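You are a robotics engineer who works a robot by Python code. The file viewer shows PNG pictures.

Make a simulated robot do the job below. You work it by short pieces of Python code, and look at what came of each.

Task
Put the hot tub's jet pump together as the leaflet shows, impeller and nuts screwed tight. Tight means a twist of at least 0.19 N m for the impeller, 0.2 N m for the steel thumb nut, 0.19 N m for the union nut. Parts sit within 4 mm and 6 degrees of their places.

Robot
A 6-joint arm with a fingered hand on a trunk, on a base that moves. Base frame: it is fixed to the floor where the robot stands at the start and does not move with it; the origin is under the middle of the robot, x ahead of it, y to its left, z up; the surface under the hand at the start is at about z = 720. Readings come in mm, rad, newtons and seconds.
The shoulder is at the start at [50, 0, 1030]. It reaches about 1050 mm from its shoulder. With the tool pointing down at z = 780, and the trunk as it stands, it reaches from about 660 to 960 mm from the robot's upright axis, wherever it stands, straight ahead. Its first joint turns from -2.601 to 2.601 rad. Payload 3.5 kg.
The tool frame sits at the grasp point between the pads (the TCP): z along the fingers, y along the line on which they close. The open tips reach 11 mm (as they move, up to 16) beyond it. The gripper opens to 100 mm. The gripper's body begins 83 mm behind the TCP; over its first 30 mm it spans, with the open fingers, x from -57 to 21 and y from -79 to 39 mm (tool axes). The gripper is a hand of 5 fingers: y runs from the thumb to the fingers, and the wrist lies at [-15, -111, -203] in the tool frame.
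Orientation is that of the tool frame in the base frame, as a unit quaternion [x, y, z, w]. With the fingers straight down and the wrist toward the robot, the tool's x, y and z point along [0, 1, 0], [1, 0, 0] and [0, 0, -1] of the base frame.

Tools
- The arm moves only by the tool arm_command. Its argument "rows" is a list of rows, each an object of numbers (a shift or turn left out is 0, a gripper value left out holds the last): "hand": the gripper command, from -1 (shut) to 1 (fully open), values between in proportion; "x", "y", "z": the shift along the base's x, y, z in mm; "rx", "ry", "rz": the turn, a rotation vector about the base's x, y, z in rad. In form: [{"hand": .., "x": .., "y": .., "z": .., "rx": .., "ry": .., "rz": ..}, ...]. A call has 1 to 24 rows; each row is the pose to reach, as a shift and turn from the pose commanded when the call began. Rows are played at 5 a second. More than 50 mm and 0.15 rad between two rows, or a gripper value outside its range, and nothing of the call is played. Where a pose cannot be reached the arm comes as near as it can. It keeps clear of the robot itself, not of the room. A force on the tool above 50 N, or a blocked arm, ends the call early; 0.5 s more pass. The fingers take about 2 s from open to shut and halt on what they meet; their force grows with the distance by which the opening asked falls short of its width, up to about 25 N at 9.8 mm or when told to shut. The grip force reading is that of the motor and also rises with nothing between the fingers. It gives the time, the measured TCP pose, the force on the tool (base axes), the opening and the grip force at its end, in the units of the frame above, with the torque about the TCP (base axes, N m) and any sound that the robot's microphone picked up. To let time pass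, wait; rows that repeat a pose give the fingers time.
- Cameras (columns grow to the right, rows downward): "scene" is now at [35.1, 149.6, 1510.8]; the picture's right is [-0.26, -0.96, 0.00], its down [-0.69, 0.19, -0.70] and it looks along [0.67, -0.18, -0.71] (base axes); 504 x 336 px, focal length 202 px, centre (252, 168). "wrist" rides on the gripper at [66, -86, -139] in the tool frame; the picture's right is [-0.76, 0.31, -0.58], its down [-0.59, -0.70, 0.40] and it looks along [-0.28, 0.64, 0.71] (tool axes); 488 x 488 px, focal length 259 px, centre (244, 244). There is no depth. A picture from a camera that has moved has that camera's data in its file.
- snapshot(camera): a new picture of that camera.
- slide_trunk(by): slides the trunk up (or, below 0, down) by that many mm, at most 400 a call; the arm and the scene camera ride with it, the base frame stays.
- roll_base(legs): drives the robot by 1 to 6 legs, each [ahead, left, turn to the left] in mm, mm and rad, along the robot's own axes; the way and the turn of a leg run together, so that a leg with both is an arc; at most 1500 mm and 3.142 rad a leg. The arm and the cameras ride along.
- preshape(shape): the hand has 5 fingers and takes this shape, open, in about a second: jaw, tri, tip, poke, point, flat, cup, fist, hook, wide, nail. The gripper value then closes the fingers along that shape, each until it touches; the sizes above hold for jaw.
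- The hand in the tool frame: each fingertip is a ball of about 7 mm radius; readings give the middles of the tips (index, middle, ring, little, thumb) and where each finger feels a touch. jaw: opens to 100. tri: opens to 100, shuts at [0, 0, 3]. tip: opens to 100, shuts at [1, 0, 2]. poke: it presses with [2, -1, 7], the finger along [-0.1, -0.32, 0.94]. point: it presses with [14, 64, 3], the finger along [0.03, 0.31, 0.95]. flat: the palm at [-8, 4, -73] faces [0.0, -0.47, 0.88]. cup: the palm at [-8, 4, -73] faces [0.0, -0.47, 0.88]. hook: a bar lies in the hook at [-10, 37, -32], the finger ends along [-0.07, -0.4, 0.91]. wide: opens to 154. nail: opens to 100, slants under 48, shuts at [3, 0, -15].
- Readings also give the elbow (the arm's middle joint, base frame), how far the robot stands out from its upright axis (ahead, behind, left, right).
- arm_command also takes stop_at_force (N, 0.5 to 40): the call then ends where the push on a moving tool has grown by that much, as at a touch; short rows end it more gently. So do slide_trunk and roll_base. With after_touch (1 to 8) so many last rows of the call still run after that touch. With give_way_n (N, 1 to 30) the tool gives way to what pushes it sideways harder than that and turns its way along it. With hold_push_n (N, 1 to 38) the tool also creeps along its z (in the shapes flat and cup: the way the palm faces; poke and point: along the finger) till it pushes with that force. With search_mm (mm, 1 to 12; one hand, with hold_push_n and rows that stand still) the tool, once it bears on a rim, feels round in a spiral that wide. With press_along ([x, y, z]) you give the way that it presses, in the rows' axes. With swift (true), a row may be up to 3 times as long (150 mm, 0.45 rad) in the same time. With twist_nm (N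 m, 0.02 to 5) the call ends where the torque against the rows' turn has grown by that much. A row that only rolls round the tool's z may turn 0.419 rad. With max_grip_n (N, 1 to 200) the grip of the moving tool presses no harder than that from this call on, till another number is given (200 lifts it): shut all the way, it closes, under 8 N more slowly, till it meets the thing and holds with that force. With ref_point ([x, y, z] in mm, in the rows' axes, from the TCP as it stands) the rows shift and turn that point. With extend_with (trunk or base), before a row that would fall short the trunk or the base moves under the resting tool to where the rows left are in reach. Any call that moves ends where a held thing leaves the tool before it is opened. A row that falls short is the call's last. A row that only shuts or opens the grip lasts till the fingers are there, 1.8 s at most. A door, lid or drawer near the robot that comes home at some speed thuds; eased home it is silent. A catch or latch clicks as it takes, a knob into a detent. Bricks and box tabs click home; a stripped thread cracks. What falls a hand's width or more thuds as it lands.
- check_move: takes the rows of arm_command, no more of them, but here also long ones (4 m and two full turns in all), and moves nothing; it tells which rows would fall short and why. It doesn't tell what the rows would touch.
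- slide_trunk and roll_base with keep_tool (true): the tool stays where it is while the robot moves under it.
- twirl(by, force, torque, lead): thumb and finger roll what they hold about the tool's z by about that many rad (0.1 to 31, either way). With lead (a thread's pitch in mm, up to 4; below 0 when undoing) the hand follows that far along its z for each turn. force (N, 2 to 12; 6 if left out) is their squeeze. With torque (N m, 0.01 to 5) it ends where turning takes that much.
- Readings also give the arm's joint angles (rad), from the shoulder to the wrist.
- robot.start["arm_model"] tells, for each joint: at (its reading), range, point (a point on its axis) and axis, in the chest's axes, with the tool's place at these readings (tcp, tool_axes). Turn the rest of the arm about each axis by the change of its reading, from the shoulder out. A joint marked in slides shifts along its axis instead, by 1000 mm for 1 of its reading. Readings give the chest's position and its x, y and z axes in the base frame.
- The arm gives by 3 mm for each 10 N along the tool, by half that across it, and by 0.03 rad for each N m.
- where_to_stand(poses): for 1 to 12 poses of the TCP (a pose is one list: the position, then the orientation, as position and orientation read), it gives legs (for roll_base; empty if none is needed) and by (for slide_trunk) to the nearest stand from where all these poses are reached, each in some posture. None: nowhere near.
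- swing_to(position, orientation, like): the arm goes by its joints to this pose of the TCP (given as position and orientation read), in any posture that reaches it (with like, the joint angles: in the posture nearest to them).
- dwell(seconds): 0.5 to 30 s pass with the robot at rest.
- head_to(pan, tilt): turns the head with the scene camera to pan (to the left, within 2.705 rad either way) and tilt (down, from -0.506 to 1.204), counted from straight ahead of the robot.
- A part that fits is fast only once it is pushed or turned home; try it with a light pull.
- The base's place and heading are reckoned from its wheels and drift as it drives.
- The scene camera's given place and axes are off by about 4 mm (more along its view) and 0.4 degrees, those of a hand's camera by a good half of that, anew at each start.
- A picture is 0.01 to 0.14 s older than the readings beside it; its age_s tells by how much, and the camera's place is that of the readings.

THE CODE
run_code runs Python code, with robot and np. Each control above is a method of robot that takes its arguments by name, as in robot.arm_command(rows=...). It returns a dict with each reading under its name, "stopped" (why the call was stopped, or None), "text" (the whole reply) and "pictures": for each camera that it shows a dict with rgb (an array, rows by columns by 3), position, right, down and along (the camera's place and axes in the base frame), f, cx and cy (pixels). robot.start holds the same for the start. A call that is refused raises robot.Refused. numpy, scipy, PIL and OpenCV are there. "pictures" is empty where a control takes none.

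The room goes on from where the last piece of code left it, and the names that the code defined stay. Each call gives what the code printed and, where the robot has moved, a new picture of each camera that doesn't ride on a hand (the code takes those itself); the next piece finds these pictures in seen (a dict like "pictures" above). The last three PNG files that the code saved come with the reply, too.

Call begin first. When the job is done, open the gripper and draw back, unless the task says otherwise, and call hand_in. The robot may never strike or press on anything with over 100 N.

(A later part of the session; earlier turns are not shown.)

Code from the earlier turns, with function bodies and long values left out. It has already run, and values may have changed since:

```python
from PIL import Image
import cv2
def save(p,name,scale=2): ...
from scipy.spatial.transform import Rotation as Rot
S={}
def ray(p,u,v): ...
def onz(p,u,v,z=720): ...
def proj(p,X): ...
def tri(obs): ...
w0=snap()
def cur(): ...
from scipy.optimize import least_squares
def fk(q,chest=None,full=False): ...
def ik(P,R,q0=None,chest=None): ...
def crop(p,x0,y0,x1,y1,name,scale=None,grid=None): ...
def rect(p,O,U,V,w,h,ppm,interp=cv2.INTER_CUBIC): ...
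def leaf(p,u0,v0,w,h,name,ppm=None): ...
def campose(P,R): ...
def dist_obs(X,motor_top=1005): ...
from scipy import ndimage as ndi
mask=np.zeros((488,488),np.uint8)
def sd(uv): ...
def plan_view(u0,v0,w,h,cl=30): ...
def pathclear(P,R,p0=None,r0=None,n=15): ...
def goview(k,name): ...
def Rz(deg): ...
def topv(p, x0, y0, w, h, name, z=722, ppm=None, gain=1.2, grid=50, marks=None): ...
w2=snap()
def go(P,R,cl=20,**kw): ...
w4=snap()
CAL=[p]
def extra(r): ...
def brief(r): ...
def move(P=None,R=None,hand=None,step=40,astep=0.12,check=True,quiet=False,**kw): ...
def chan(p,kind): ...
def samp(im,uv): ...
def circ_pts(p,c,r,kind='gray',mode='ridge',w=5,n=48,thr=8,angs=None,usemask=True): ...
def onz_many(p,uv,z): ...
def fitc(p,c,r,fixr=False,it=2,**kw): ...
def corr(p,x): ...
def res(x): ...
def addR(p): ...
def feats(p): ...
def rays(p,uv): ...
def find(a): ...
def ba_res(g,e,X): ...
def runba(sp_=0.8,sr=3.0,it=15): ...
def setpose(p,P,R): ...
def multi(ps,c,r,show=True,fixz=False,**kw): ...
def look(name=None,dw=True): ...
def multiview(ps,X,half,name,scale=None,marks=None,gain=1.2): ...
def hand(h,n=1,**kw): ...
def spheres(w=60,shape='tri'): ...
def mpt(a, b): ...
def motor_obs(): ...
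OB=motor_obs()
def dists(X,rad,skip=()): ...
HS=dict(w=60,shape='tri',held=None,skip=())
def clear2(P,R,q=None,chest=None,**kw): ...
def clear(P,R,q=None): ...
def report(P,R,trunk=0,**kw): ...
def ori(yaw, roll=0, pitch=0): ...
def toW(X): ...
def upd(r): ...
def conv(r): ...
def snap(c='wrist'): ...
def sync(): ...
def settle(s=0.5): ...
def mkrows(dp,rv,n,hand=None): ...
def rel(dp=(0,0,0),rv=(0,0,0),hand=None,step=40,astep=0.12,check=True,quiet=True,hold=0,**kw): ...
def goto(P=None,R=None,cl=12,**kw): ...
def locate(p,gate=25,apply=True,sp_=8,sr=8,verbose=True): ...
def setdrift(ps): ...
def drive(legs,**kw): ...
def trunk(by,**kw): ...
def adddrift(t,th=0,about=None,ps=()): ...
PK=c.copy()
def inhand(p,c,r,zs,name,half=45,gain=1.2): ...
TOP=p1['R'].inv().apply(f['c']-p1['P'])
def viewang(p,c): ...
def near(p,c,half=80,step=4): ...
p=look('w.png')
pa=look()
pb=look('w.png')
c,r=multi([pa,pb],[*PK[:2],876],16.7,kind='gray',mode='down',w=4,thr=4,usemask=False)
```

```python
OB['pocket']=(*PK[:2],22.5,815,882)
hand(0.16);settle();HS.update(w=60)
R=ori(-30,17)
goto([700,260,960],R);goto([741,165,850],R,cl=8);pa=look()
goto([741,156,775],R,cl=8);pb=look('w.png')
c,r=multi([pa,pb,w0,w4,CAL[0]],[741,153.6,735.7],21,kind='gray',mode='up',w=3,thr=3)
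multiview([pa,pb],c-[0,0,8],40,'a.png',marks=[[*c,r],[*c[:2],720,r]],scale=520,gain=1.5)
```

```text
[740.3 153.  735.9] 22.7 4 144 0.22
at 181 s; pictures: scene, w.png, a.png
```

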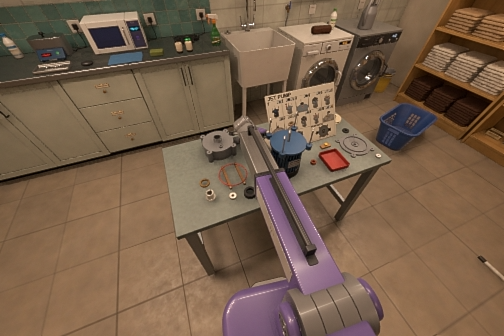

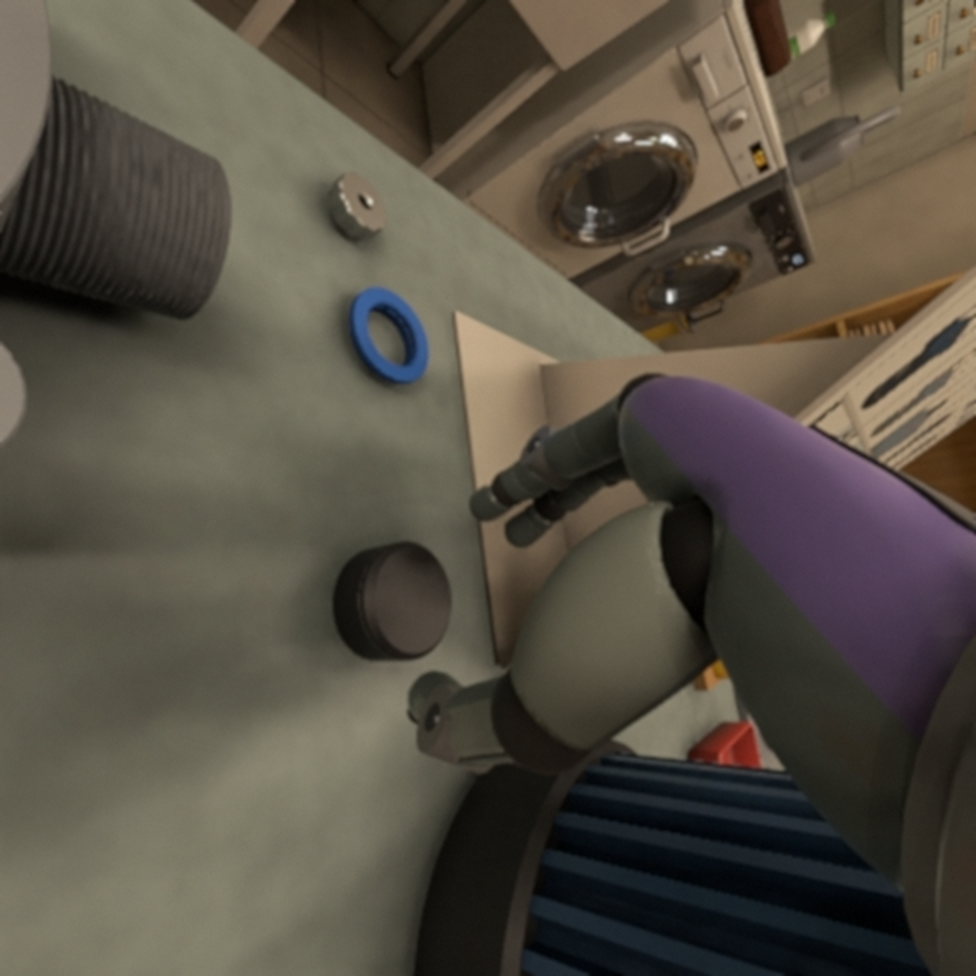

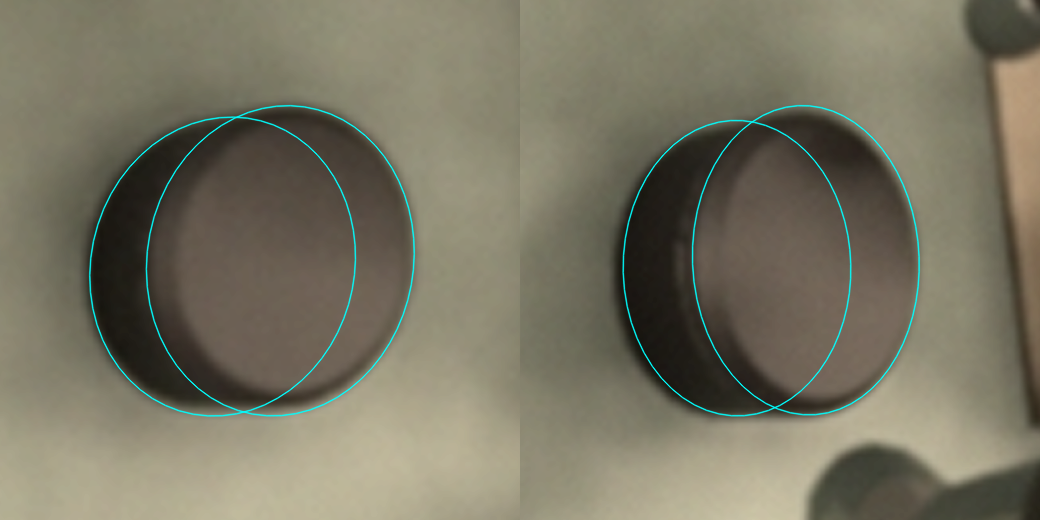

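```python
c=np.array([740.3,153.2,731]);P=c-R.apply([0,-2.5,3.4])
HS['skip']=('cap','table');goto([P[0],P[1],745],R,cl=5)
r=rel([0,0,-18],step=1.5,stop_at_force=2,quiet=False);r=settle();brief(r)
P_,R_=cur();print('tip z',(P_+R_.apply(r['fingertips']))[:,2])
rel([0,0,2.5]);p0=look()
r=hand(-1,3,max_grip_n=7);brief(r);p1=look();brief(S['r'])
rel([0,0,20],step=7);p2=look();brief(S['r'])
multiview([p0,p1],c,40,'a.png',marks=[[*c[:2],738,22.5],[*c[:2],720,22.5]],scale=520,gain=1.5)
c2=c+p2['P']-p1['P'];multiview([p2],c2,40,'b.png',marks=[[*(c2+[0,0,7]),22.5],[*(c2-[0,0,11]),22.5]],scale=520,gain=1.5)
```

```text
t 184.4 pos [742.5 152.4 734. ] F [-0.8, 0.6, 0.8] M [-0.01, -0.03, 0.03] w 58.6 g 0.0 stop stopped in row 10: the force on the tool changed by as much as was asked; the commanded pose now lies on the row's line, as far along as the tool got ['touch: [[13.2, 40.8, 10.9], -, -, -, -]', "stopped in row 10: the force on the tool changed by as much as was asked; the commanded pose now lies on the row's line, as far along as the tool got"]
t 184.9 pos [742.5 152.4 734. ] F [0.25, -0.03, 0.85] M [-0.02, -0.03, 0.01] w 58.6 g 0.1 stop None ['touch: [[13.0, 40.4, 9.8], -, -, -, -]']
tip z [728.3 732.7 779.9 790.9 730.4]
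t 188.0 pos [741.9 152.8 735.9] F [0.09, 0.08, 0.0] M [0.02, -0.02, -0.04] w 35.0 g 7.0 stop None ['touch: [[8.4, 18.9, 4.4], [-7.0, 17.7, 2.2], -, -, [0.9, -24.7, 3.3]]']
t 188.5 pos [741.9 152.8 736. ] F [0.09, -0.11, 0.17] M [0.02, -0.01, 0.0] w 34.3 g 6.6 stop None ['touch: [[8.1, 17.4, 3.9], [-6.6, 17.0, 1.6], -, -, [0.7, -25.2, 2.4]]']
t 190.3 pos [744.2 153.6 756.8] F [0.27, 0.07, -0.52] M [0.01, -0.01, 0.01] w 34.3 g 6.9 stop None ['touch: [[7.6, 18.3, 3.8], [-6.9, 17.3, 2.1], -, -, [1.3, -24.6, 3.2]]']
at 190 s; pictures: scene, a.png, b.png
```

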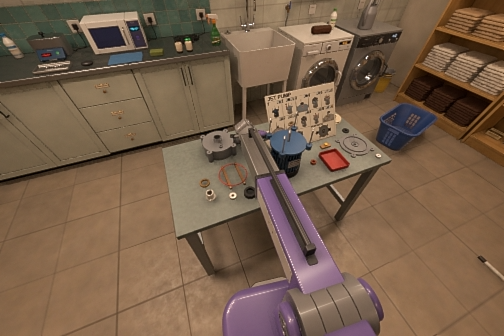

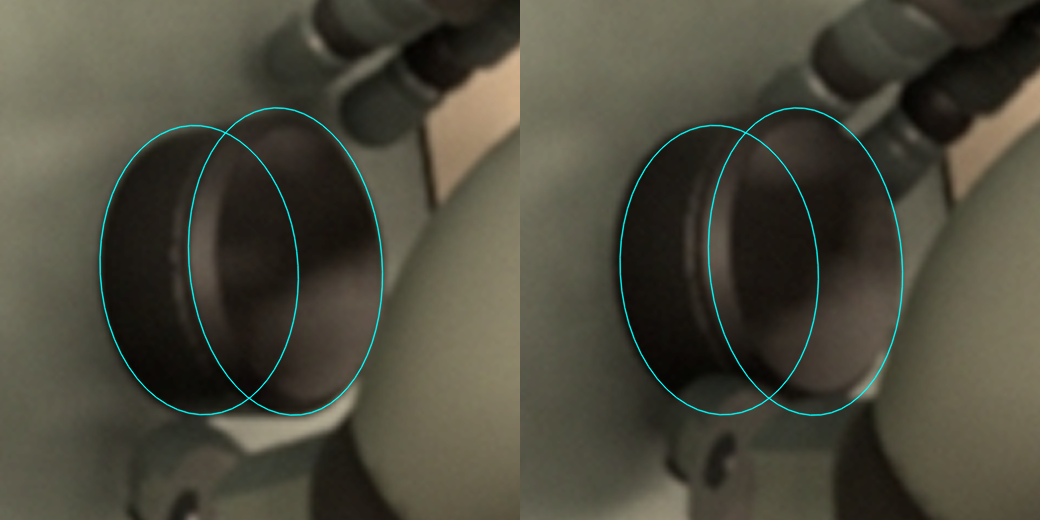

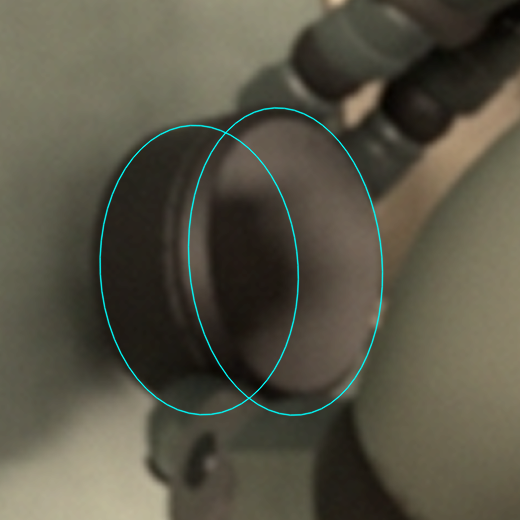

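```python
CB=p1['R'].inv().apply(np.array([740.3,153.2,720.5])-p1['P']);CAx=p1['R'].inv().apply([0,0,1]);print(CB)
HS.update(w=45,held=np.array([[*(CB+CAx*10),22]]),skip=('cap',));OB.pop('cap')
goto([741,165,850],R,cl=3);goto([700,260,960],R);goto([600,230,950],ori(8,17));p3=look()
def crops(ps,box,name,sc=5,gain=1.5):
    ims=[np.clip(cv2.resize(p['rgb'][box[1]:box[3],box[0]:box[2]],None,fx=sc,fy=sc,interpolation=cv2.INTER_CUBIC)*float(gain),0,255).astype(np.uint8) for p in ps]
    k=max(1,min(len(ims),1150//ims[0].shape[1]))
    while len(ims)%k: ims.append(ims[0]*0)
    Image.fromarray(np.vstack([np.hstack(ims[i:i+k]) for i in range(0,len(ims),k)])).save(name)
crops([p1,p2,p3],(185,250,285,350),'a.png',gain=1.8)
```

```text
[ 3.8 -2.6 14.4]
at 197 s; pictures: scene, a.png
```

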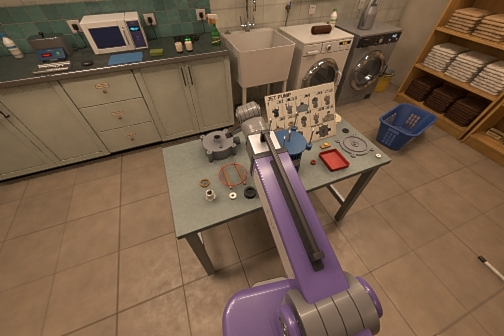

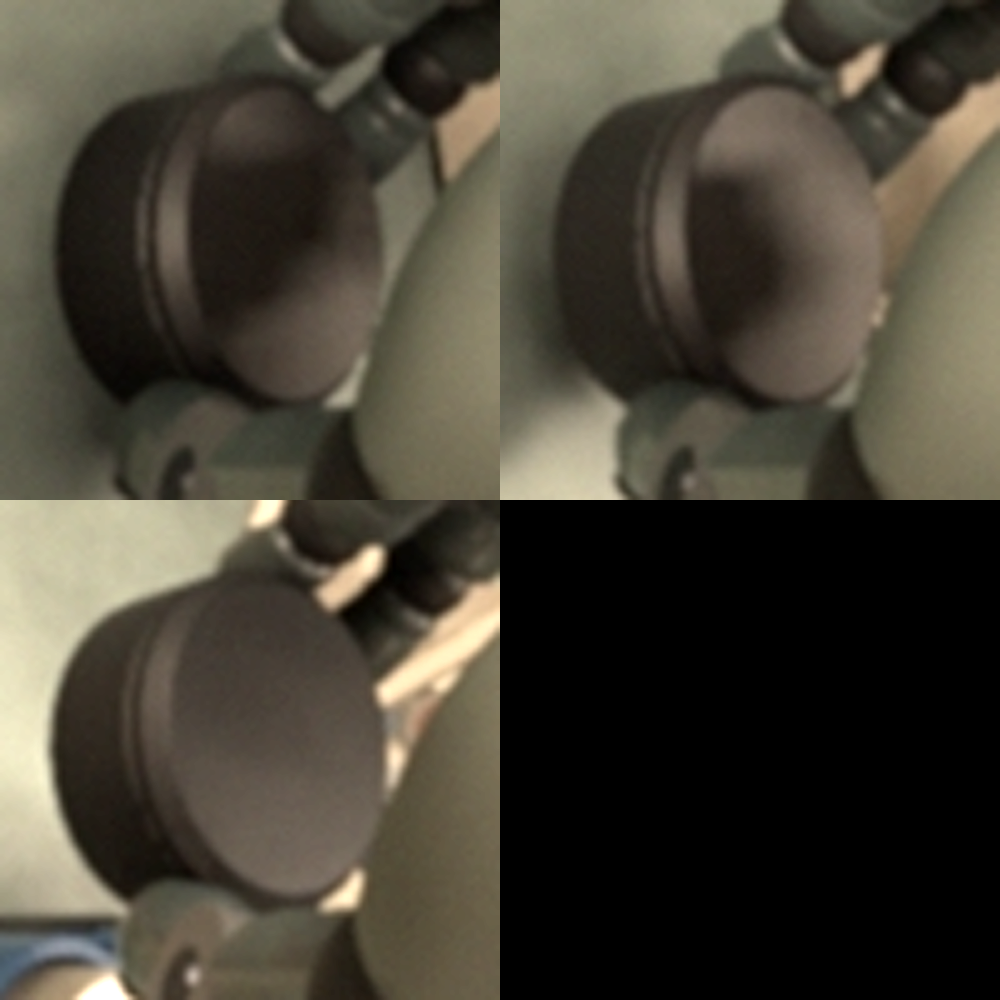

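```python
def frame(ax):
    ax=np.array(ax,float);ax/=np.linalg.norm(ax);u=np.array([1.,0,0]);u-=ax*(u@ax);u/=np.linalg.norm(u);return np.stack([u,np.cross(ax,u),ax],1)
def cpts(c,ax,r,z,ang):
    Fm=frame(ax);ang=np.asarray(ang,float);return np.array(c)+np.stack([r*np.cos(ang),r*np.sin(ang),z+0*ang],-1)@Fm.T
def handmask(p,shape=None,grow=2):
    m=np.zeros((488,488),np.uint8);t=p['tips'][4]
    cv2.fillPoly(m,[np.array([(488,245),(340,183),(308,195),(312,250),(275,275),(252,330),(240,345),(245,380),(290,390),(360,335),(488,488)])],1)
    for s_,r_ in [(t,8),(t+[0,-7,-12],10),(t+[0,-10,-20],11),((t+[0,-10,-20])/2+np.array([0,-48,-45])/2,12),((0,-48,-45),13)]:
        X=p['P']+p['R'].apply(s_);X=p.get('Pt',p['P'])+p.get('Rt',p['R']).apply(s_);uv=proj(p,X);d=(X-p['position'])@p['along'];cv2.circle(m,tuple(uv.astype(int)),int(r_*258.8/d+grow),1,-1)
    return m
def edgepts(p,c,ax,spec,w,hm):
    # spec: r,z,side('near','far','all'),half angle,kind,polarity(+1 brighter outward,-1,0 any,'r' ridge)
    r,z,side,half,kind,pol=spec;Fm=frame(ax);d=Fm.T@(p['position']-c);a0=np.arctan2(d[1],d[0])+(np.pi if side=='far' else 0)
    da=min(np.radians(6),2.5/r);ang=a0+np.arange(-np.radians(half),np.radians(half),da)
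    uv=proj(p,cpts(c,ax,r,z,ang));tg=proj(p,cpts(c,ax,r,z,ang+0.01))-uv;nr=np.stack([tg[:,1],-tg[:,0]],1);nr/=np.linalg.norm(nr,axis=1)[:,None]
    nr*=np.sign(((uv-proj(p,cpts(c,ax,0,z,[0])))*nr).sum(1))[:,None]
    t=np.arange(-w,w+.01,0.125);UV=uv[:,None]+nr[:,None]*t[None,:,None];tg/=np.linalg.norm(tg,axis=1)[:,None]
    im=chan(p,kind);PR=sum(samp(im,UV+k*tg[:,None]) for k in(-1,0,1))/3
    if pol=='r': G=-ndi.gaussian_filter1d(PR,8,axis=1,order=2,mode='nearest')*64*2
    else:
        G=ndi.gaussian_filter1d(PR,4,axis=1,order=1,mode='nearest')*8;G=np.abs(G) if pol==0 else G*pol
    j=G.argmax(1);gm=G.max(1);q=UV[np.arange(len(j)),j];qi=np.clip(q.astype(int),0,487)
    ok=(j>2)&(j<len(t)-3)&(gm>1.5)&(q.min(1)>2)&(q.max(1)<486)
    if hm is not None: ok&=hm[qi[:,1],qi[:,0]]==0
    return ang[ok],q[ok],nr[ok]
def fitpose(p,specs,c0,ax0=(0,0,1),sp_=(3,3,0.3),st=0.15,ws=(5,3,2.5),hm='auto',fitr=False,name=None,gain=1.4,half=None,show=True):
    hm=handmask(p) if isinstance(hm,str) else hm
    c0=np.array(c0,float);ax0=np.array(ax0,float);F0=frame(ax0);specs=[list(s) for s in specs];r0=np.array([s[0] for s in specs],float)
    x=np.zeros(5+(len(specs) if fitr else 0))
    def st_(x): return c0+x[:3],F0@np.array([x[3],x[4],1])/np.linalg.norm([x[3],x[4],1]),r0+(x[5:] if fitr else 0)
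    for w in ws:
        c,ax,rr=st_(x);E=[edgepts(p,c,ax,[r_]+s[1:],w,hm) for s,r_ in zip(specs,rr)]
        def f(x):
            c,ax,rr=st_(x)
            return np.concatenate([((proj(p,cpts(c,ax,r_,s[1],e[0]))-e[1])*e[2]).sum(1)/0.4 for s,r_,e in zip(specs,rr,E)]+[x[:3]/np.array(sp_)*2,x[3:5]/st*2,x[5:]/2])
        n=sum(len(e[0]) for e in E)
        def loss(z):
            o=np.stack([np.log1p(z),1/(1+z),-1/(1+z)**2]);o[:,n:]=np.stack([z[n:],np.ones(len(z)-n),np.zeros(len(z)-n)]);return o
        s=least_squares(f,x,loss=loss,x_scale=np.r_[1,1,1,.03,.03,np.ones(len(x)-5)]);x=s.x
    c,ax,rr=st_(x);res=np.abs(s.fun[:n])*0.4
    out=dict(c=c,ax=ax,r=rr,n=int((res<0.8).sum()),N=n,specs=specs,E=E)
    if show: print('c',c.round(2).tolist(),'tilt deg',np.degrees(ax[:2]).round(1).tolist(),'r',rr.round(2).tolist() if fitr else '',out['n'],'/',n,'med',round(float(np.median(res)),2) if n else None)
    if name: drawfit(p,[out],name,gain,half)
    return out
def drawfit(p,fits,name,gain=1.4,half=None,n=800,centre=None):
    pts=np.vstack([proj(p,cpts(f['c'],f['ax'],r_,s[1],np.linspace(0,6.28,20))) for f in fits for s,r_ in zip(f['specs'],f['r'])])
    uv=(pts.min(0)+pts.max(0))/2 if centre is None else np.array(centre);h=half or (pts.max(0)-pts.min(0)).max()*0.65+8;sc=n/(2*h)
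    Mx=np.array([[sc,0,(h-uv[0]+0.5)*sc-0.5],[0,sc,(h-uv[1]+0.5)*sc-0.5]])
    im=np.ascontiguousarray(np.clip(cv2.warpAffine(p['rgb'],Mx,(n,n),flags=cv2.INTER_CUBIC)*float(gain),0,255).astype(np.uint8))
    for f in fits:
        for s,r_,e in zip(f['specs'],f['r'],f['E']):
            q=((proj(p,cpts(f['c'],f['ax'],r_,s[1],np.linspace(0,2*np.pi,90)))-uv+h)*sc-0.5)*16;cv2.polylines(im,[q.astype(np.int32)],True,(0,255,255),1,cv2.LINE_AA,4)
            for u in e[1]: cv2.circle(im,tuple(((u-uv+h)*sc).astype(int)),2,(255,0,0),-1)
    if name: Image.fromarray(im).save(name)
    return im
SPC=[(22.5,0,'near',85,'gray',1),(20.5,20,'far',85,'gray',1),(19.5,20,'near',50,'gray',0)]
f0=fitpose(p0,SPC,[740.3,153.2,720.5],sp_=(.3,.3,.1),st=0.002,fitr=True)
SPC=[(r_,)+tuple(s[1:]) for r_,s in zip(f0['r'],SPC)]
fitpose(p1,SPC,[740.3,153.2,720.5])
f3=fitpose(p3,SPC,p3['P']+p3['R'].apply(CB),p3['R'].apply(CAx),sp_=(2,2,0.7),name='a.png',gain=1.8)
print(p3['P']+p3['R'].apply(CB),np.degrees(p3['R'].apply(CAx)[:2]))
```

```text
c [739.97, 153.41, 720.47] tilt deg [-0.0, 0.0] r [22.64, 19.73, 19.68] 53 / 62 med 0.28
c [740.55, 154.46, 720.57] tilt deg [0.2, 0.5] r  54 / 58 med 0.18
c [597.42, 229.82, 933.75] tilt deg [-1.6, 6.2] r  47 / 51 med 0.18
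[597.4 229.6 934. ] [-0.1  0. ]
at 197 s; pictures: a.png
```

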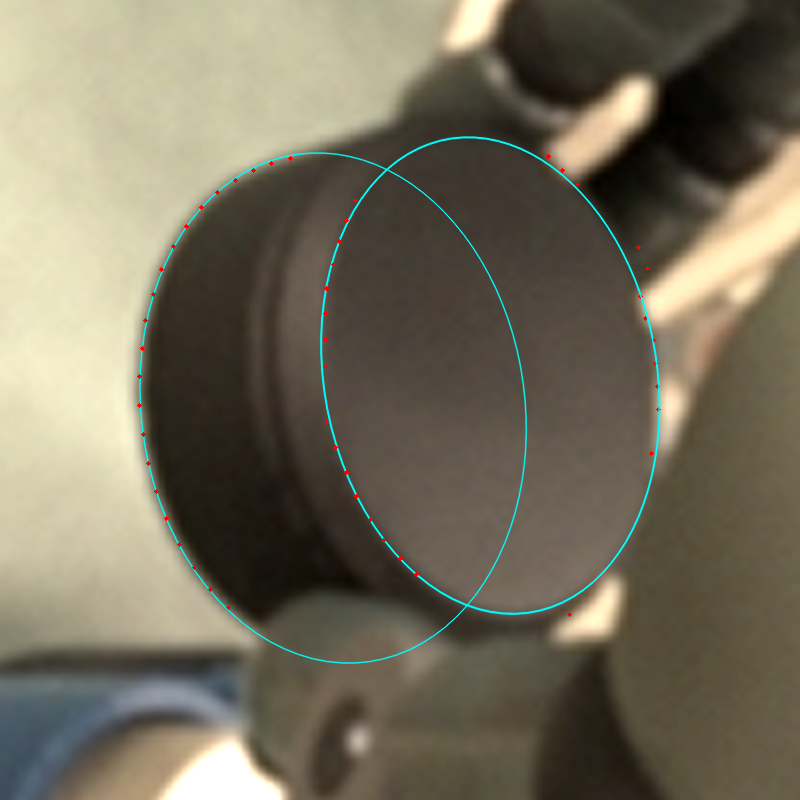

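```python
def totool(p,f): return p.get('Rt',p['R']).inv().apply(f['c']-p.get('Pt',p['P'])),p.get('Rt',p['R']).inv().apply(f['ax'])
def pred(p,h): return p['Pt']+p['Rt'].apply(h[0]),p['Rt'].apply(h[1])
def level(R,axt,frac=1):
    a=R.apply(axt);v=np.cross(a,[0,0,1]);n=np.linalg.norm(v)
    return Rot.from_rotvec(v/max(n,1e-9)*np.arcsin(n)*frac)*R
def nudge(p,f,target,frac=1,**kw):
    # turn about the part so it is level, and bring it to target (picture frame)
    dR=level(Rot.identity(),f['ax'],frac);off=f['c']-p['Pt'];dp=np.array(target)-dR.apply(off)-p['Pt']
    print('nudge',dp,np.degrees(dR.as_rotvec()));return rel(dp,dR.as_rotvec(),**kw)
H=totool(p3,f3);R=level(S['cR'],H[1]);P=np.array([584.4,167.1,890])-R.apply(H[0]);report(P-[0,0,27],R,skip=('pocket',))
goto(P+[0,0,25],R,cl=3);goto(P,R,cl=None);p=look('w.png')
f=fitpose(p,SPC,*pred(p,H),sp_=(2,2,0.5))
SPK=[(22.3,0,'near',90,'blue',-1),(17.6,0,'near',70,'gray',-1)]
fk_=fitpose(p,SPK,PK,sp_=(3,3,0.01),st=0.001)
drawfit(p,[f,fk_],'a.png',1.5);
```

```text
[587.3 166.1 878. ] q [0.06, 1.67, 0.0, 0.03, -0.03, -1.02, -0.25] err 0.0 [('flange', 4), ('body', 13), ('stud3', 19), ('ear0', 22)]
c [585.52, 167.9, 890.3] tilt deg [0.1, 0.1] r  41 / 47 med 0.22
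c [584.32, 168.2, 863.45] tilt deg [0.0, 0.0] r  34 / 43 med 0.26
at 200 s; pictures: scene, w.png, a.png
```

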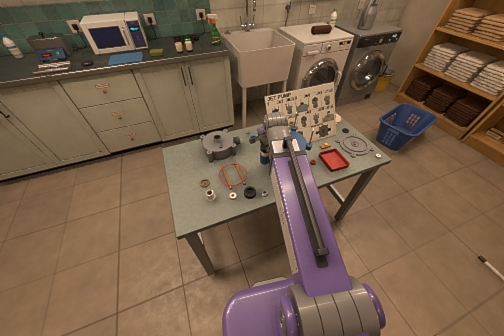

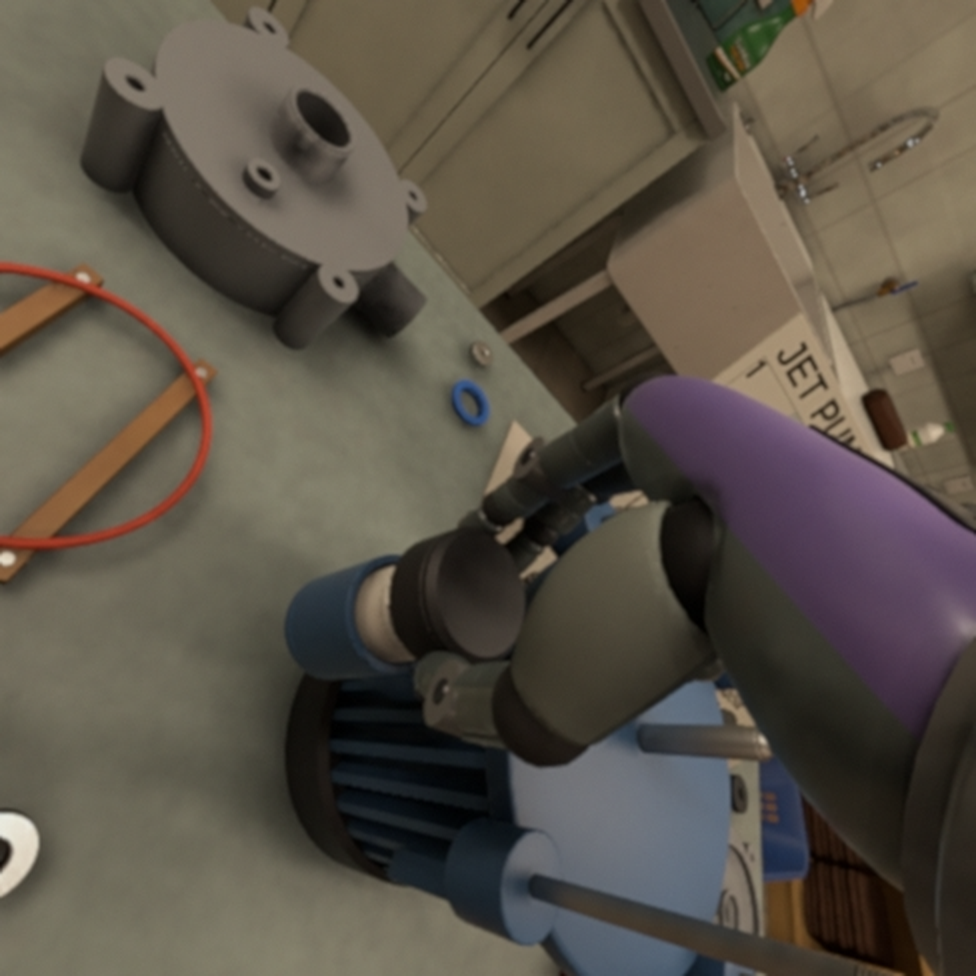

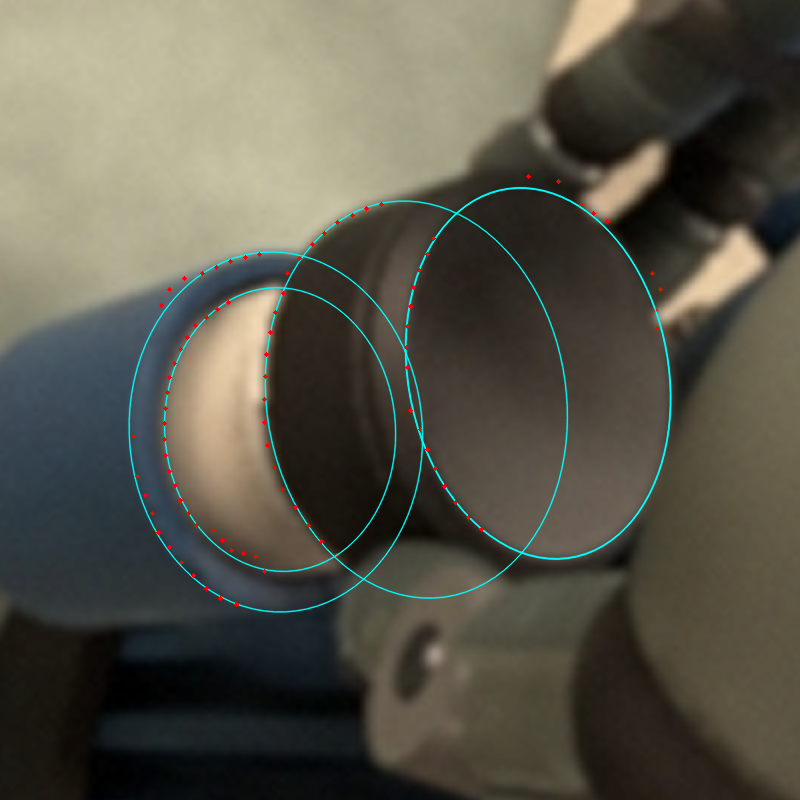

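```python
H=totool(p,f)
nudge(p,f,[*fk_['c'][:2],886])
r=rel([0,0,-26],step=1.5,stop_at_force=3,quiet=False)
p=look('w.png');brief(S['r']);print(pred(p,H))
f=fitpose(p,SPC,*pred(p,H),sp_=(2,2,1),name='a.png')
```

```text
nudge [-1.2  0.3 -4.3] [ 0.1 -0.1  0. ]
t 204.5 pos [586.8 165.  879.8] F [2.6, -1.6, 0.2] M [-0.03, -0.08, 0.01] w 34.4 g 7.1 stop stopped in row 17: the force on the tool changed by as much as was asked; the commanded pose now lies on the row's line, as far along as the tool got ['touch: [[8.3, 19.2, 4.0], [-7.1, 17.4, 3.3], -, -, [1.0, -23.4, 3.0]]', 'heard: snap', "stopped in row 17: the force on the tool changed by as much as was asked; the commanded pose now lies on the row's line, as far along as the tool got"]
t 205.0 pos [586.8 165.  879.8] F [2.44, -1.42, 0.9] M [0.0, -0.07, 0.0] w 34.4 g 6.8 stop None ['touch: [[8.1, 18.6, 4.4], [-6.4, 16.9, 3.0], -, -, [0.9, -23.6, 2.9]]']
(array([583.9, 166.8, 865.2]), array([0., 0., 1.]))
c [584.25, 166.84, 865.75] tilt deg [-0.6, 0.4] r  43 / 50 med 0.15
at 205 s; pictures: scene, w.png, a.png
```

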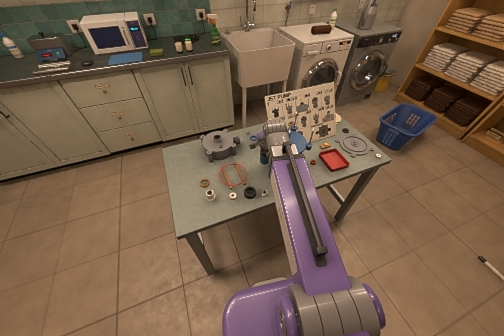

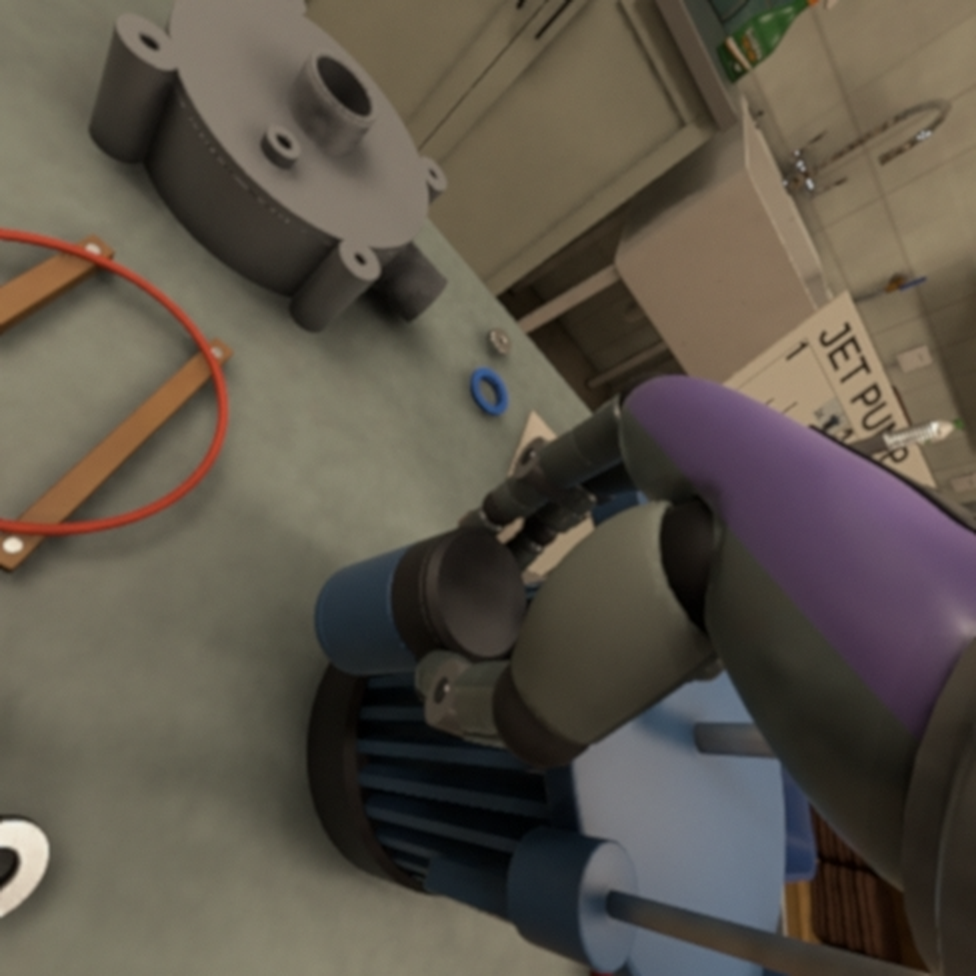

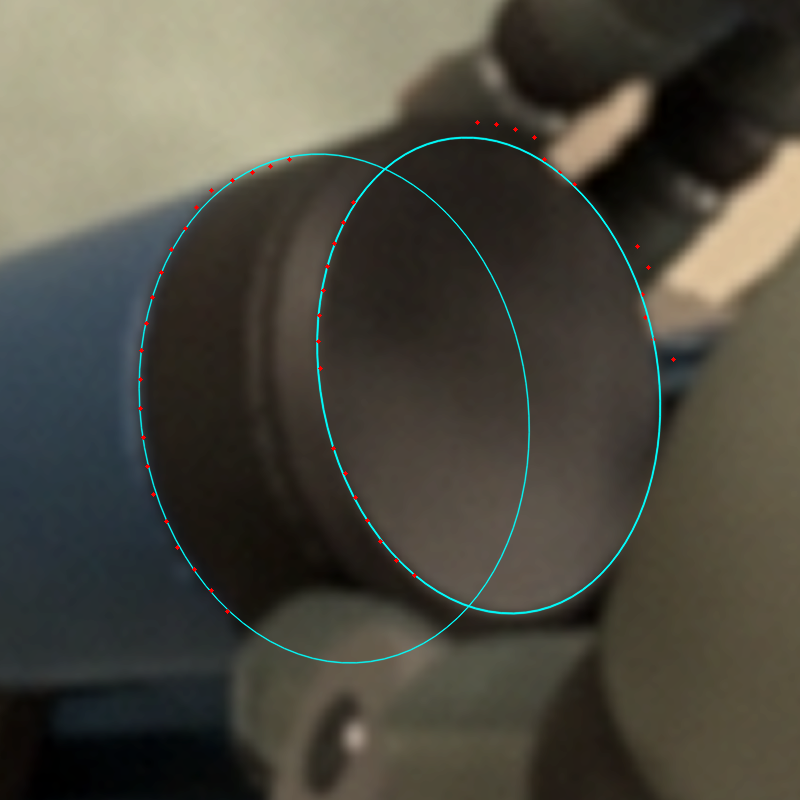

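```python
r=rel([0.5,-0.3,-3],step=0.5,stop_at_force=5,quiet=False);brief(settle())
r=hand(0.15,2);brief(r);HS.update(w=58,held=None,skip=())
rel([0,6,40],step=10);pa=look()
f=fitpose(pa,SPC,[*PK[:2],864],sp_=(1,1,2),name='a.png')
goto([640,230,1060],ori(0),cl=5);
```

```text
t 207.0 pos [586.6 165.4 879.9] F [2.4, -3.0, 2.2] M [0.0, -0.06, 0.02] w 31.9 g 6.7 stop stopped in row 7: the force on the tool changed by as much as was asked; the commanded pose now lies on the row's line, as far along as the tool got ['touch: [[7.8, 19.3, 3.6], [-6.8, 16.4, 4.2], -, -, [1.4, -24.0, 3.1]]', "stopped in row 7: the force on the tool changed by as much as was asked; the commanded pose now lies on the row's line, as far along as the tool got"]
t 207.5 pos [586.6 165.4 879.8] F [2.09, -2.56, 1.9] M [0.01, -0.05, 0.0] w 31.9 g 7.3 stop None ['touch: [[8.1, 18.7, 4.1], [-6.6, 17.3, 3.3], -, -, [1.2, -24.3, 2.9]]']
t 209.8 pos [586.6 165.5 880.3] F [0.33, -0.64, 0.01] M [0.03, -0.02, 0.03] w 58.4 g 0.0 stop None []
c [584.65, 167.06, 865.88] tilt deg [-1.3, 1.1] r  46 / 60 med 0.3
at 214 s; pictures: scene, a.png
```

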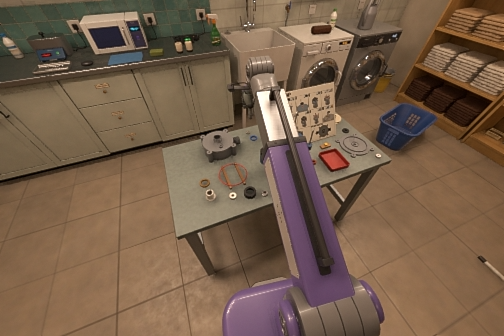

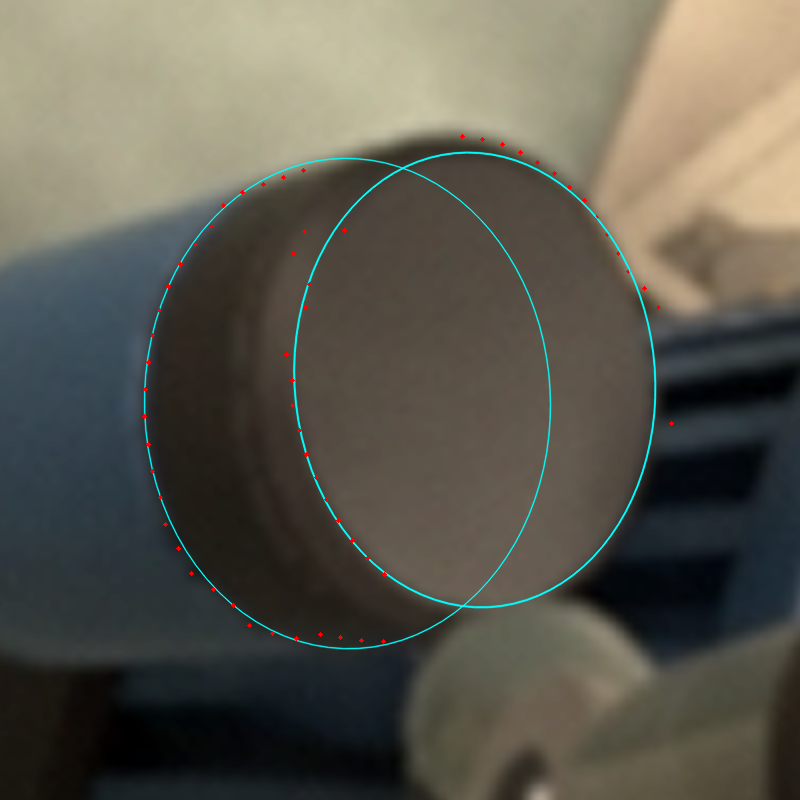

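```python
goto([620,230,1130],ori(0))
drive([[100,-500,0]])
def relocate(views,prior=8):
    ps=[]
    for P,R in views:
        goto(P,R);p=look();o=locate(p,sp_=prior,sr=prior,gate=30);ps.append(p)
    setdrift(ps);return ps
ps=relocate([([680,-200,1090],ori(0)),([640,-60,1090],ori(10))])
save(ps[-1],'w.png')
```

```text
t 218.2 pos [ 724.7 -273.8 1131.5] F [-0.8, 0.7, 0.2] M [-0.02, 0.03, -0.01] w 58.4 g 0.1 stop None []
[23.2, -304.3, 0.005]
locate 286 / 313 d [-1.6  5.1  0.2  0.5 -1.5 -4.6] sig [0.1 0.2 0.2]
locate 185 / 194 d [-1.1  4.5  0.8 -1.2  0.1 -5.6] sig [0.2 0.1 0.3]
drift -0.29 [-0.7  6.6  0. ] [[0.1, 0.4, 0.2], [-0.1, -0.4, 0.8]]
at 223 s; pictures: scene, w.png
```

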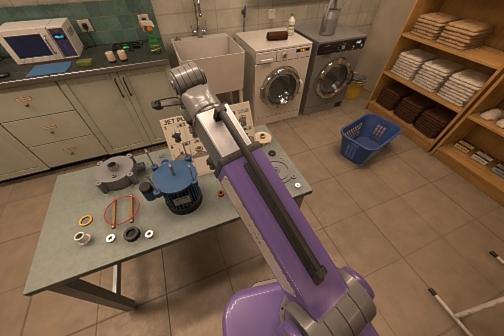

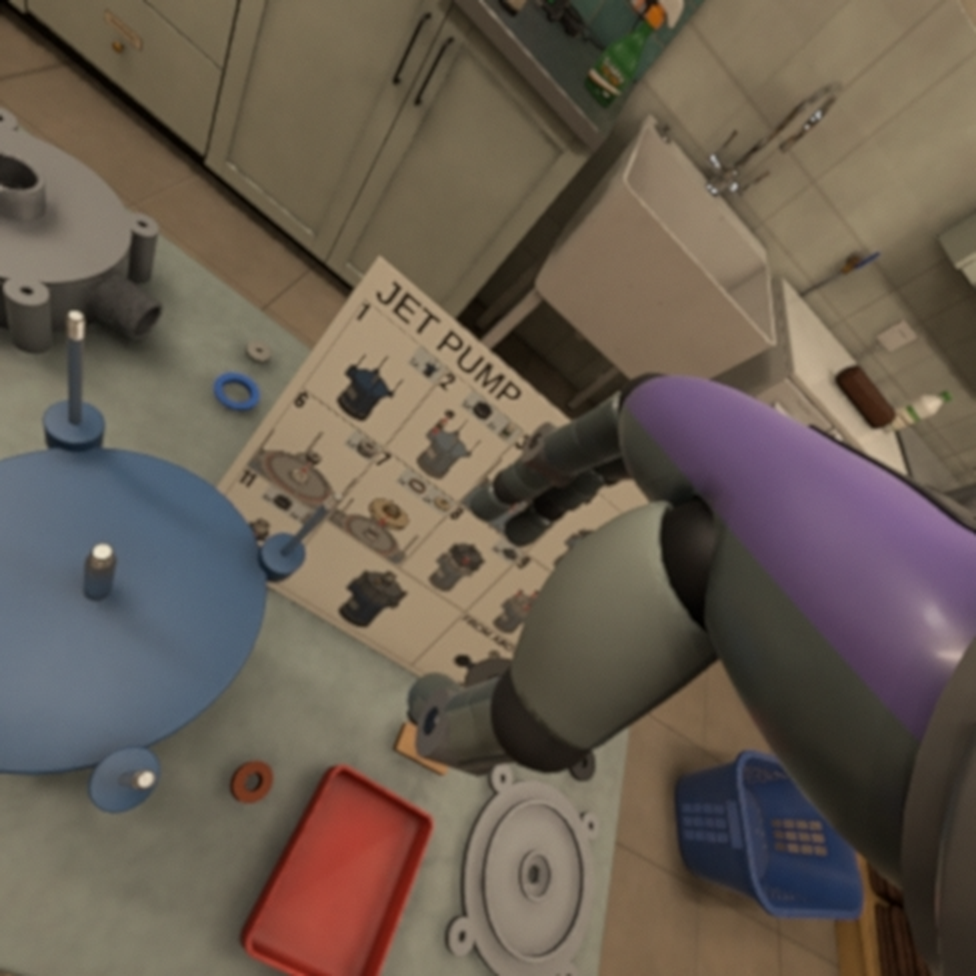

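```python
def lookl(name=None):
    p=look(name);locate(p,sp_=0.8,sr=1.5,gate=8,verbose=False);return p
RV=[]
for P,R in [([640,-330,950],ori(-10)),([700,-450,880],ori(0)),([815,-450,860],ori(10)),([815,-415,775],ori(0))]:
    report(P,R);goto(P,R);RV.append(lookl())
Image.fromarray(np.vstack([np.hstack([p['rgb'] for p in RV[:2]]),np.hstack([p['rgb'] for p in RV[-2:]])])).save('w.png')
c=np.array([813.6,-410.7,728.5])
multiview(RV[1:]+[w2],c,35,'a.png',marks=[[*c,21],[*c[:2],720.5,21],[*c,6.5]],scale=520,gain=1.5)
```

```text
[ 640. -330.  950.] q [0.06, 1.83, 0.0, 0.0, -0.07, -1.21, 0.12] err 5.5 [('leaflet', 197), ('stud2', 214), ('table', 220), ('ear2', 251)]
Traceback (most recent call last):
  File "code50", line 6, in <module>
    report(P,R);goto(P,R);RV.append(lookl())
                ~~~~^^^^^
  File "code31", line 44, in goto
    c,e=pathclear(P,R,S['cp'],S['cR'],n=20);assert c>cl and e<3,('clearance/reach',c,e)
                                                   ^^^^^^^^^^^^
AssertionError: ('clearance/reach', np.float64(84.92997887582972), np.float64(5.5448899289444675))
at 223 s; pictures: none, as the robot has not moved
```

```python
RV=[]
for P,R in [([680,-350,960],ori(-10)),([720,-450,880],ori(0)),([815,-450,860],ori(10)),([815,-415,775],ori(0))]:
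    report(P,R);goto(P,R);RV.append(lookl())
Image.fromarray(np.vstack([np.hstack([p['rgb'] for p in RV[:2]]),np.hstack([p['rgb'] for p in RV[-2:]])])).save('w.png')
c=np.array([813.6,-410.7,728.5])
multiview(RV[1:]+[w2],c,35,'a.png',marks=[[*c,21],[*c[:2],720.5,21],[*c,6.5]],scale=520,gain=1.5)
```

```text
[ 680. -350.  960.] q [0.1, 1.83, 0.0, 0.03, -0.05, -1.19, 0.08] err 0.0 [('leaflet', 171), ('table', 227), ('stud2', 241), ('imp', 249)]
[ 720. -450.  880.] q [0.3, 1.67, 0.0, 0.08, 0.21, -1.05, -0.35] err 0.0 [('table', 150), ('leaflet', 152), ('imp', 167), ('stud2', 337)]
[ 815. -450.  860.] q [0.29, 1.62, 0.0, 0.18, 0.31, -1.05, -0.53] err 0.0 [('imp', 92), ('leaflet', 111), ('table', 130), ('stud2', 315)]
[ 815. -415.  775.] q [0.21, 1.49, 0.0, 0.17, 0.16, -0.86, -0.27] err 0.0 [('imp', 29), ('table', 44), ('leaflet', 73), ('stud2', 287)]
at 233 s; pictures: scene, w.png, a.png
```

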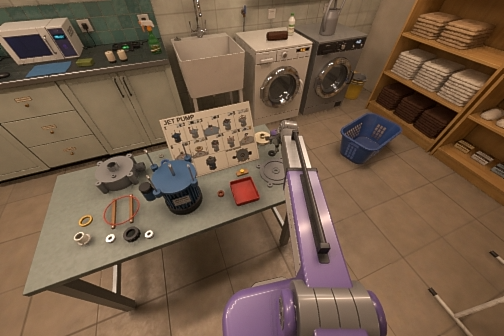

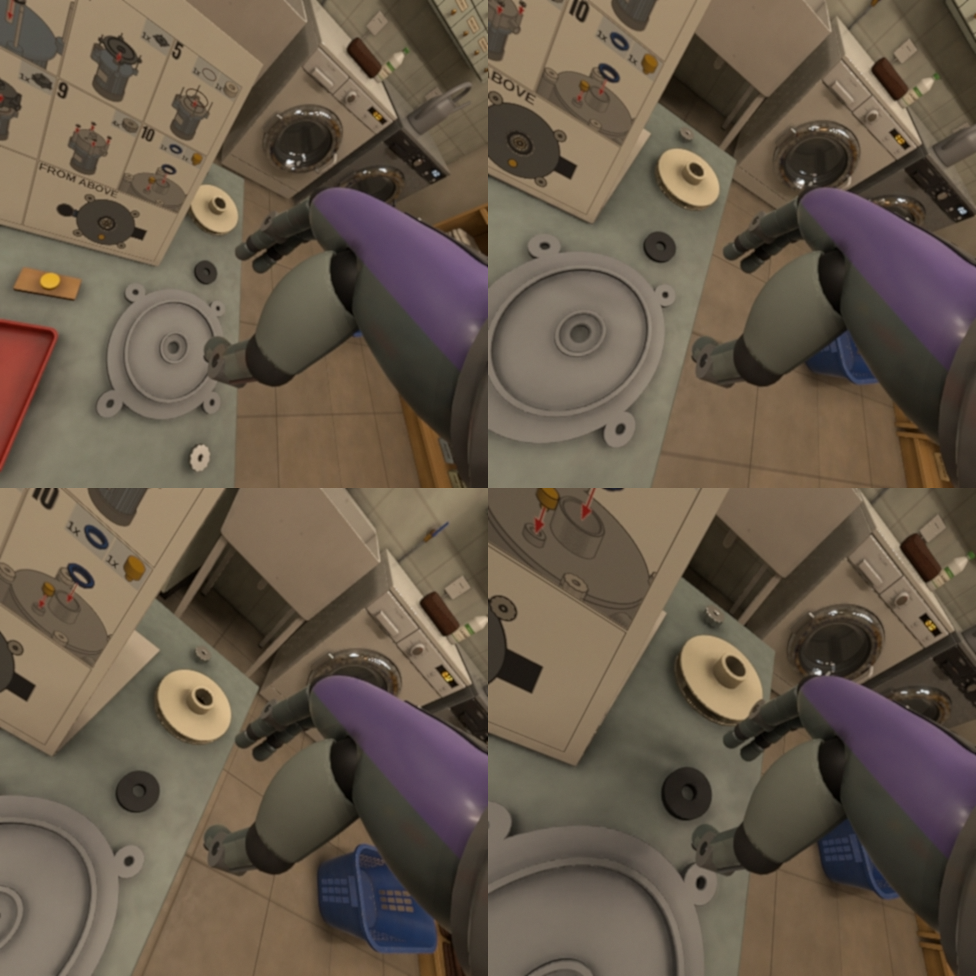

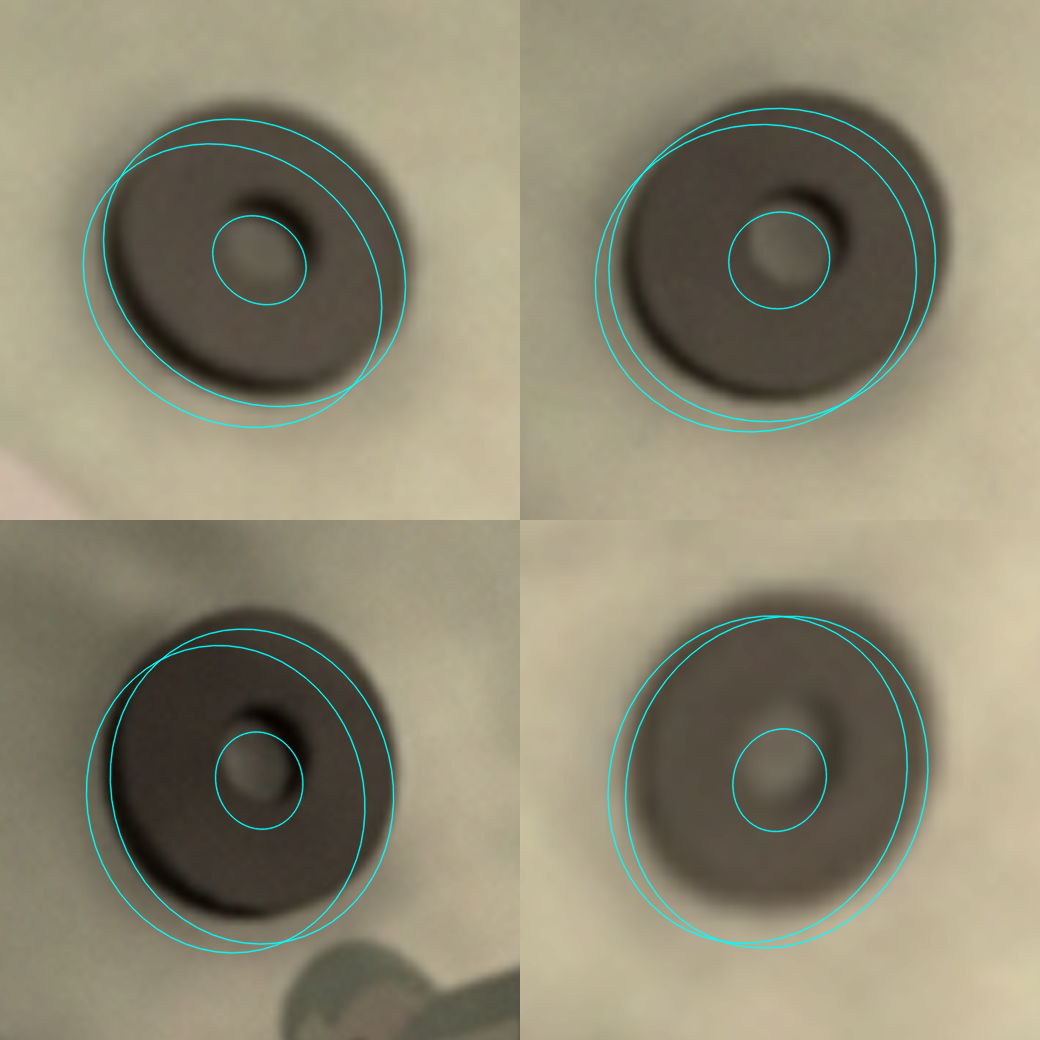

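```python
def shape_fit(ps,specs,c0,tie=(),fixz=(),ws=(6,3,2.5),name=None,gain=1.4,sz=5,show=True,n=520):
    # specs with absolute z ; shared centre ; tie: pairs (i,j,'r'|'z')
    K=len(specs);x=np.r_[c0[:2],[s[0] for s in specs],[s[1] for s in specs]].astype(float);x0=x.copy();ax=np.array([0,0,1.])
    hms=[handmask(p) if 'tips' in p else 1-mask for p in ps]
    for w in ws:
        E=[[edgepts(p,np.r_[x[:2],0],ax,[x[2+k],x[2+K+k]]+list(s[2:]),w,hm) for k,s in enumerate(specs)] for p,hm in zip(ps,hms)]
        def f(x):
            o=[((proj(p,cpts(np.r_[x[:2],0],ax,x[2+k],x[2+K+k],e[0]))-e[1])*e[2]).sum(1)/0.4 for p,Ep in zip(ps,E) for k,e in enumerate(Ep)]
            pr=[(x[2+i+(K if t=='z' else 0)]-x[2+j+(K if t=='z' else 0)])*30 for i,j,t in tie]+[(x[2+K+i]-x0[2+K+i])*30 for i in fixz]
            return np.concatenate(o+[np.array(pr),(x-x0)[2:]/sz])
        n_=sum(len(e[0]) for Ep in E for e in Ep)
        def loss(z):
            o=np.stack([np.log1p(z),1/(1+z),-1/(1+z)**2]);o[:,n_:]=np.stack([z[n_:],np.ones(len(z)-n_),np.zeros(len(z)-n_)]);return o
        s=least_squares(f,x,loss=loss);x=s.x
    sp2=[(float(x[2+k]),float(x[2+K+k]))+tuple(s_[2:]) for k,s_ in enumerate(specs)]
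    if show: print('xy',x[:2].round(2).tolist(),[(round(a[0],1),round(a[1],1)) for a in sp2],'med',round(float(np.median(np.abs(s.fun[:n_]))*0.4),2),n_)
    if name:
        ims=[drawfit(p,[dict(c=np.r_[x[:2],0],ax=ax,r=x[2:2+K],specs=sp2,E=Ep)],None,gain,n=n) for p,Ep in zip(ps[:4],E)]
        if len(ims)%2: ims.append(ims[0]*0)
        Image.fromarray(np.vstack([np.hstack(ims[i:i+2]) for i in range(0,len(ims),2)])).save(name)
    return x[:2].copy(),sp2
def relspec(sp2,z0): return [(s[0],s[1]-z0)+tuple(s[2:]) for s in sp2]
SLc,SL=shape_fit(RV[1:]+[RV[0]],[(20,728.5,'far',85,'gray',1),(20,720.5,'near',80,'gray',1),(20,728.5,'near',60,'gray',-1),(6.8,728.5,'far',70,'gray',1),(6.8,720.5,'far',50,'gray',-1)],[816,-411],tie=[(0,1,'r'),(0,2,'r'),(0,2,'z'),(0,3,'z'),(1,4,'z'),(3,4,'r')],name='a.png')
IMc,IM=shape_fit(RV[1:]+[RV[0],w2],[(50,742,'all',180,'gray',-1),(12,764,'all',180,'gray',1)],[941,-397],name='b.png',gain=1.1)
topv(RV[1],688,-400,220,220,'c.png',z=728.5,gain=1.4);
```

```text
xy [817.85, -410.43] [(20.7, 727.7), (20.7, 720.8), (20.6, 727.7), (6.5, 727.7), (6.5, 720.8)] med 0.13 467
xy [947.03, -386.82] [(52.3, 736.4), (12.0, 754.6)] med 0.12 952
at 233 s; pictures: a.png, b.png, c.png
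```

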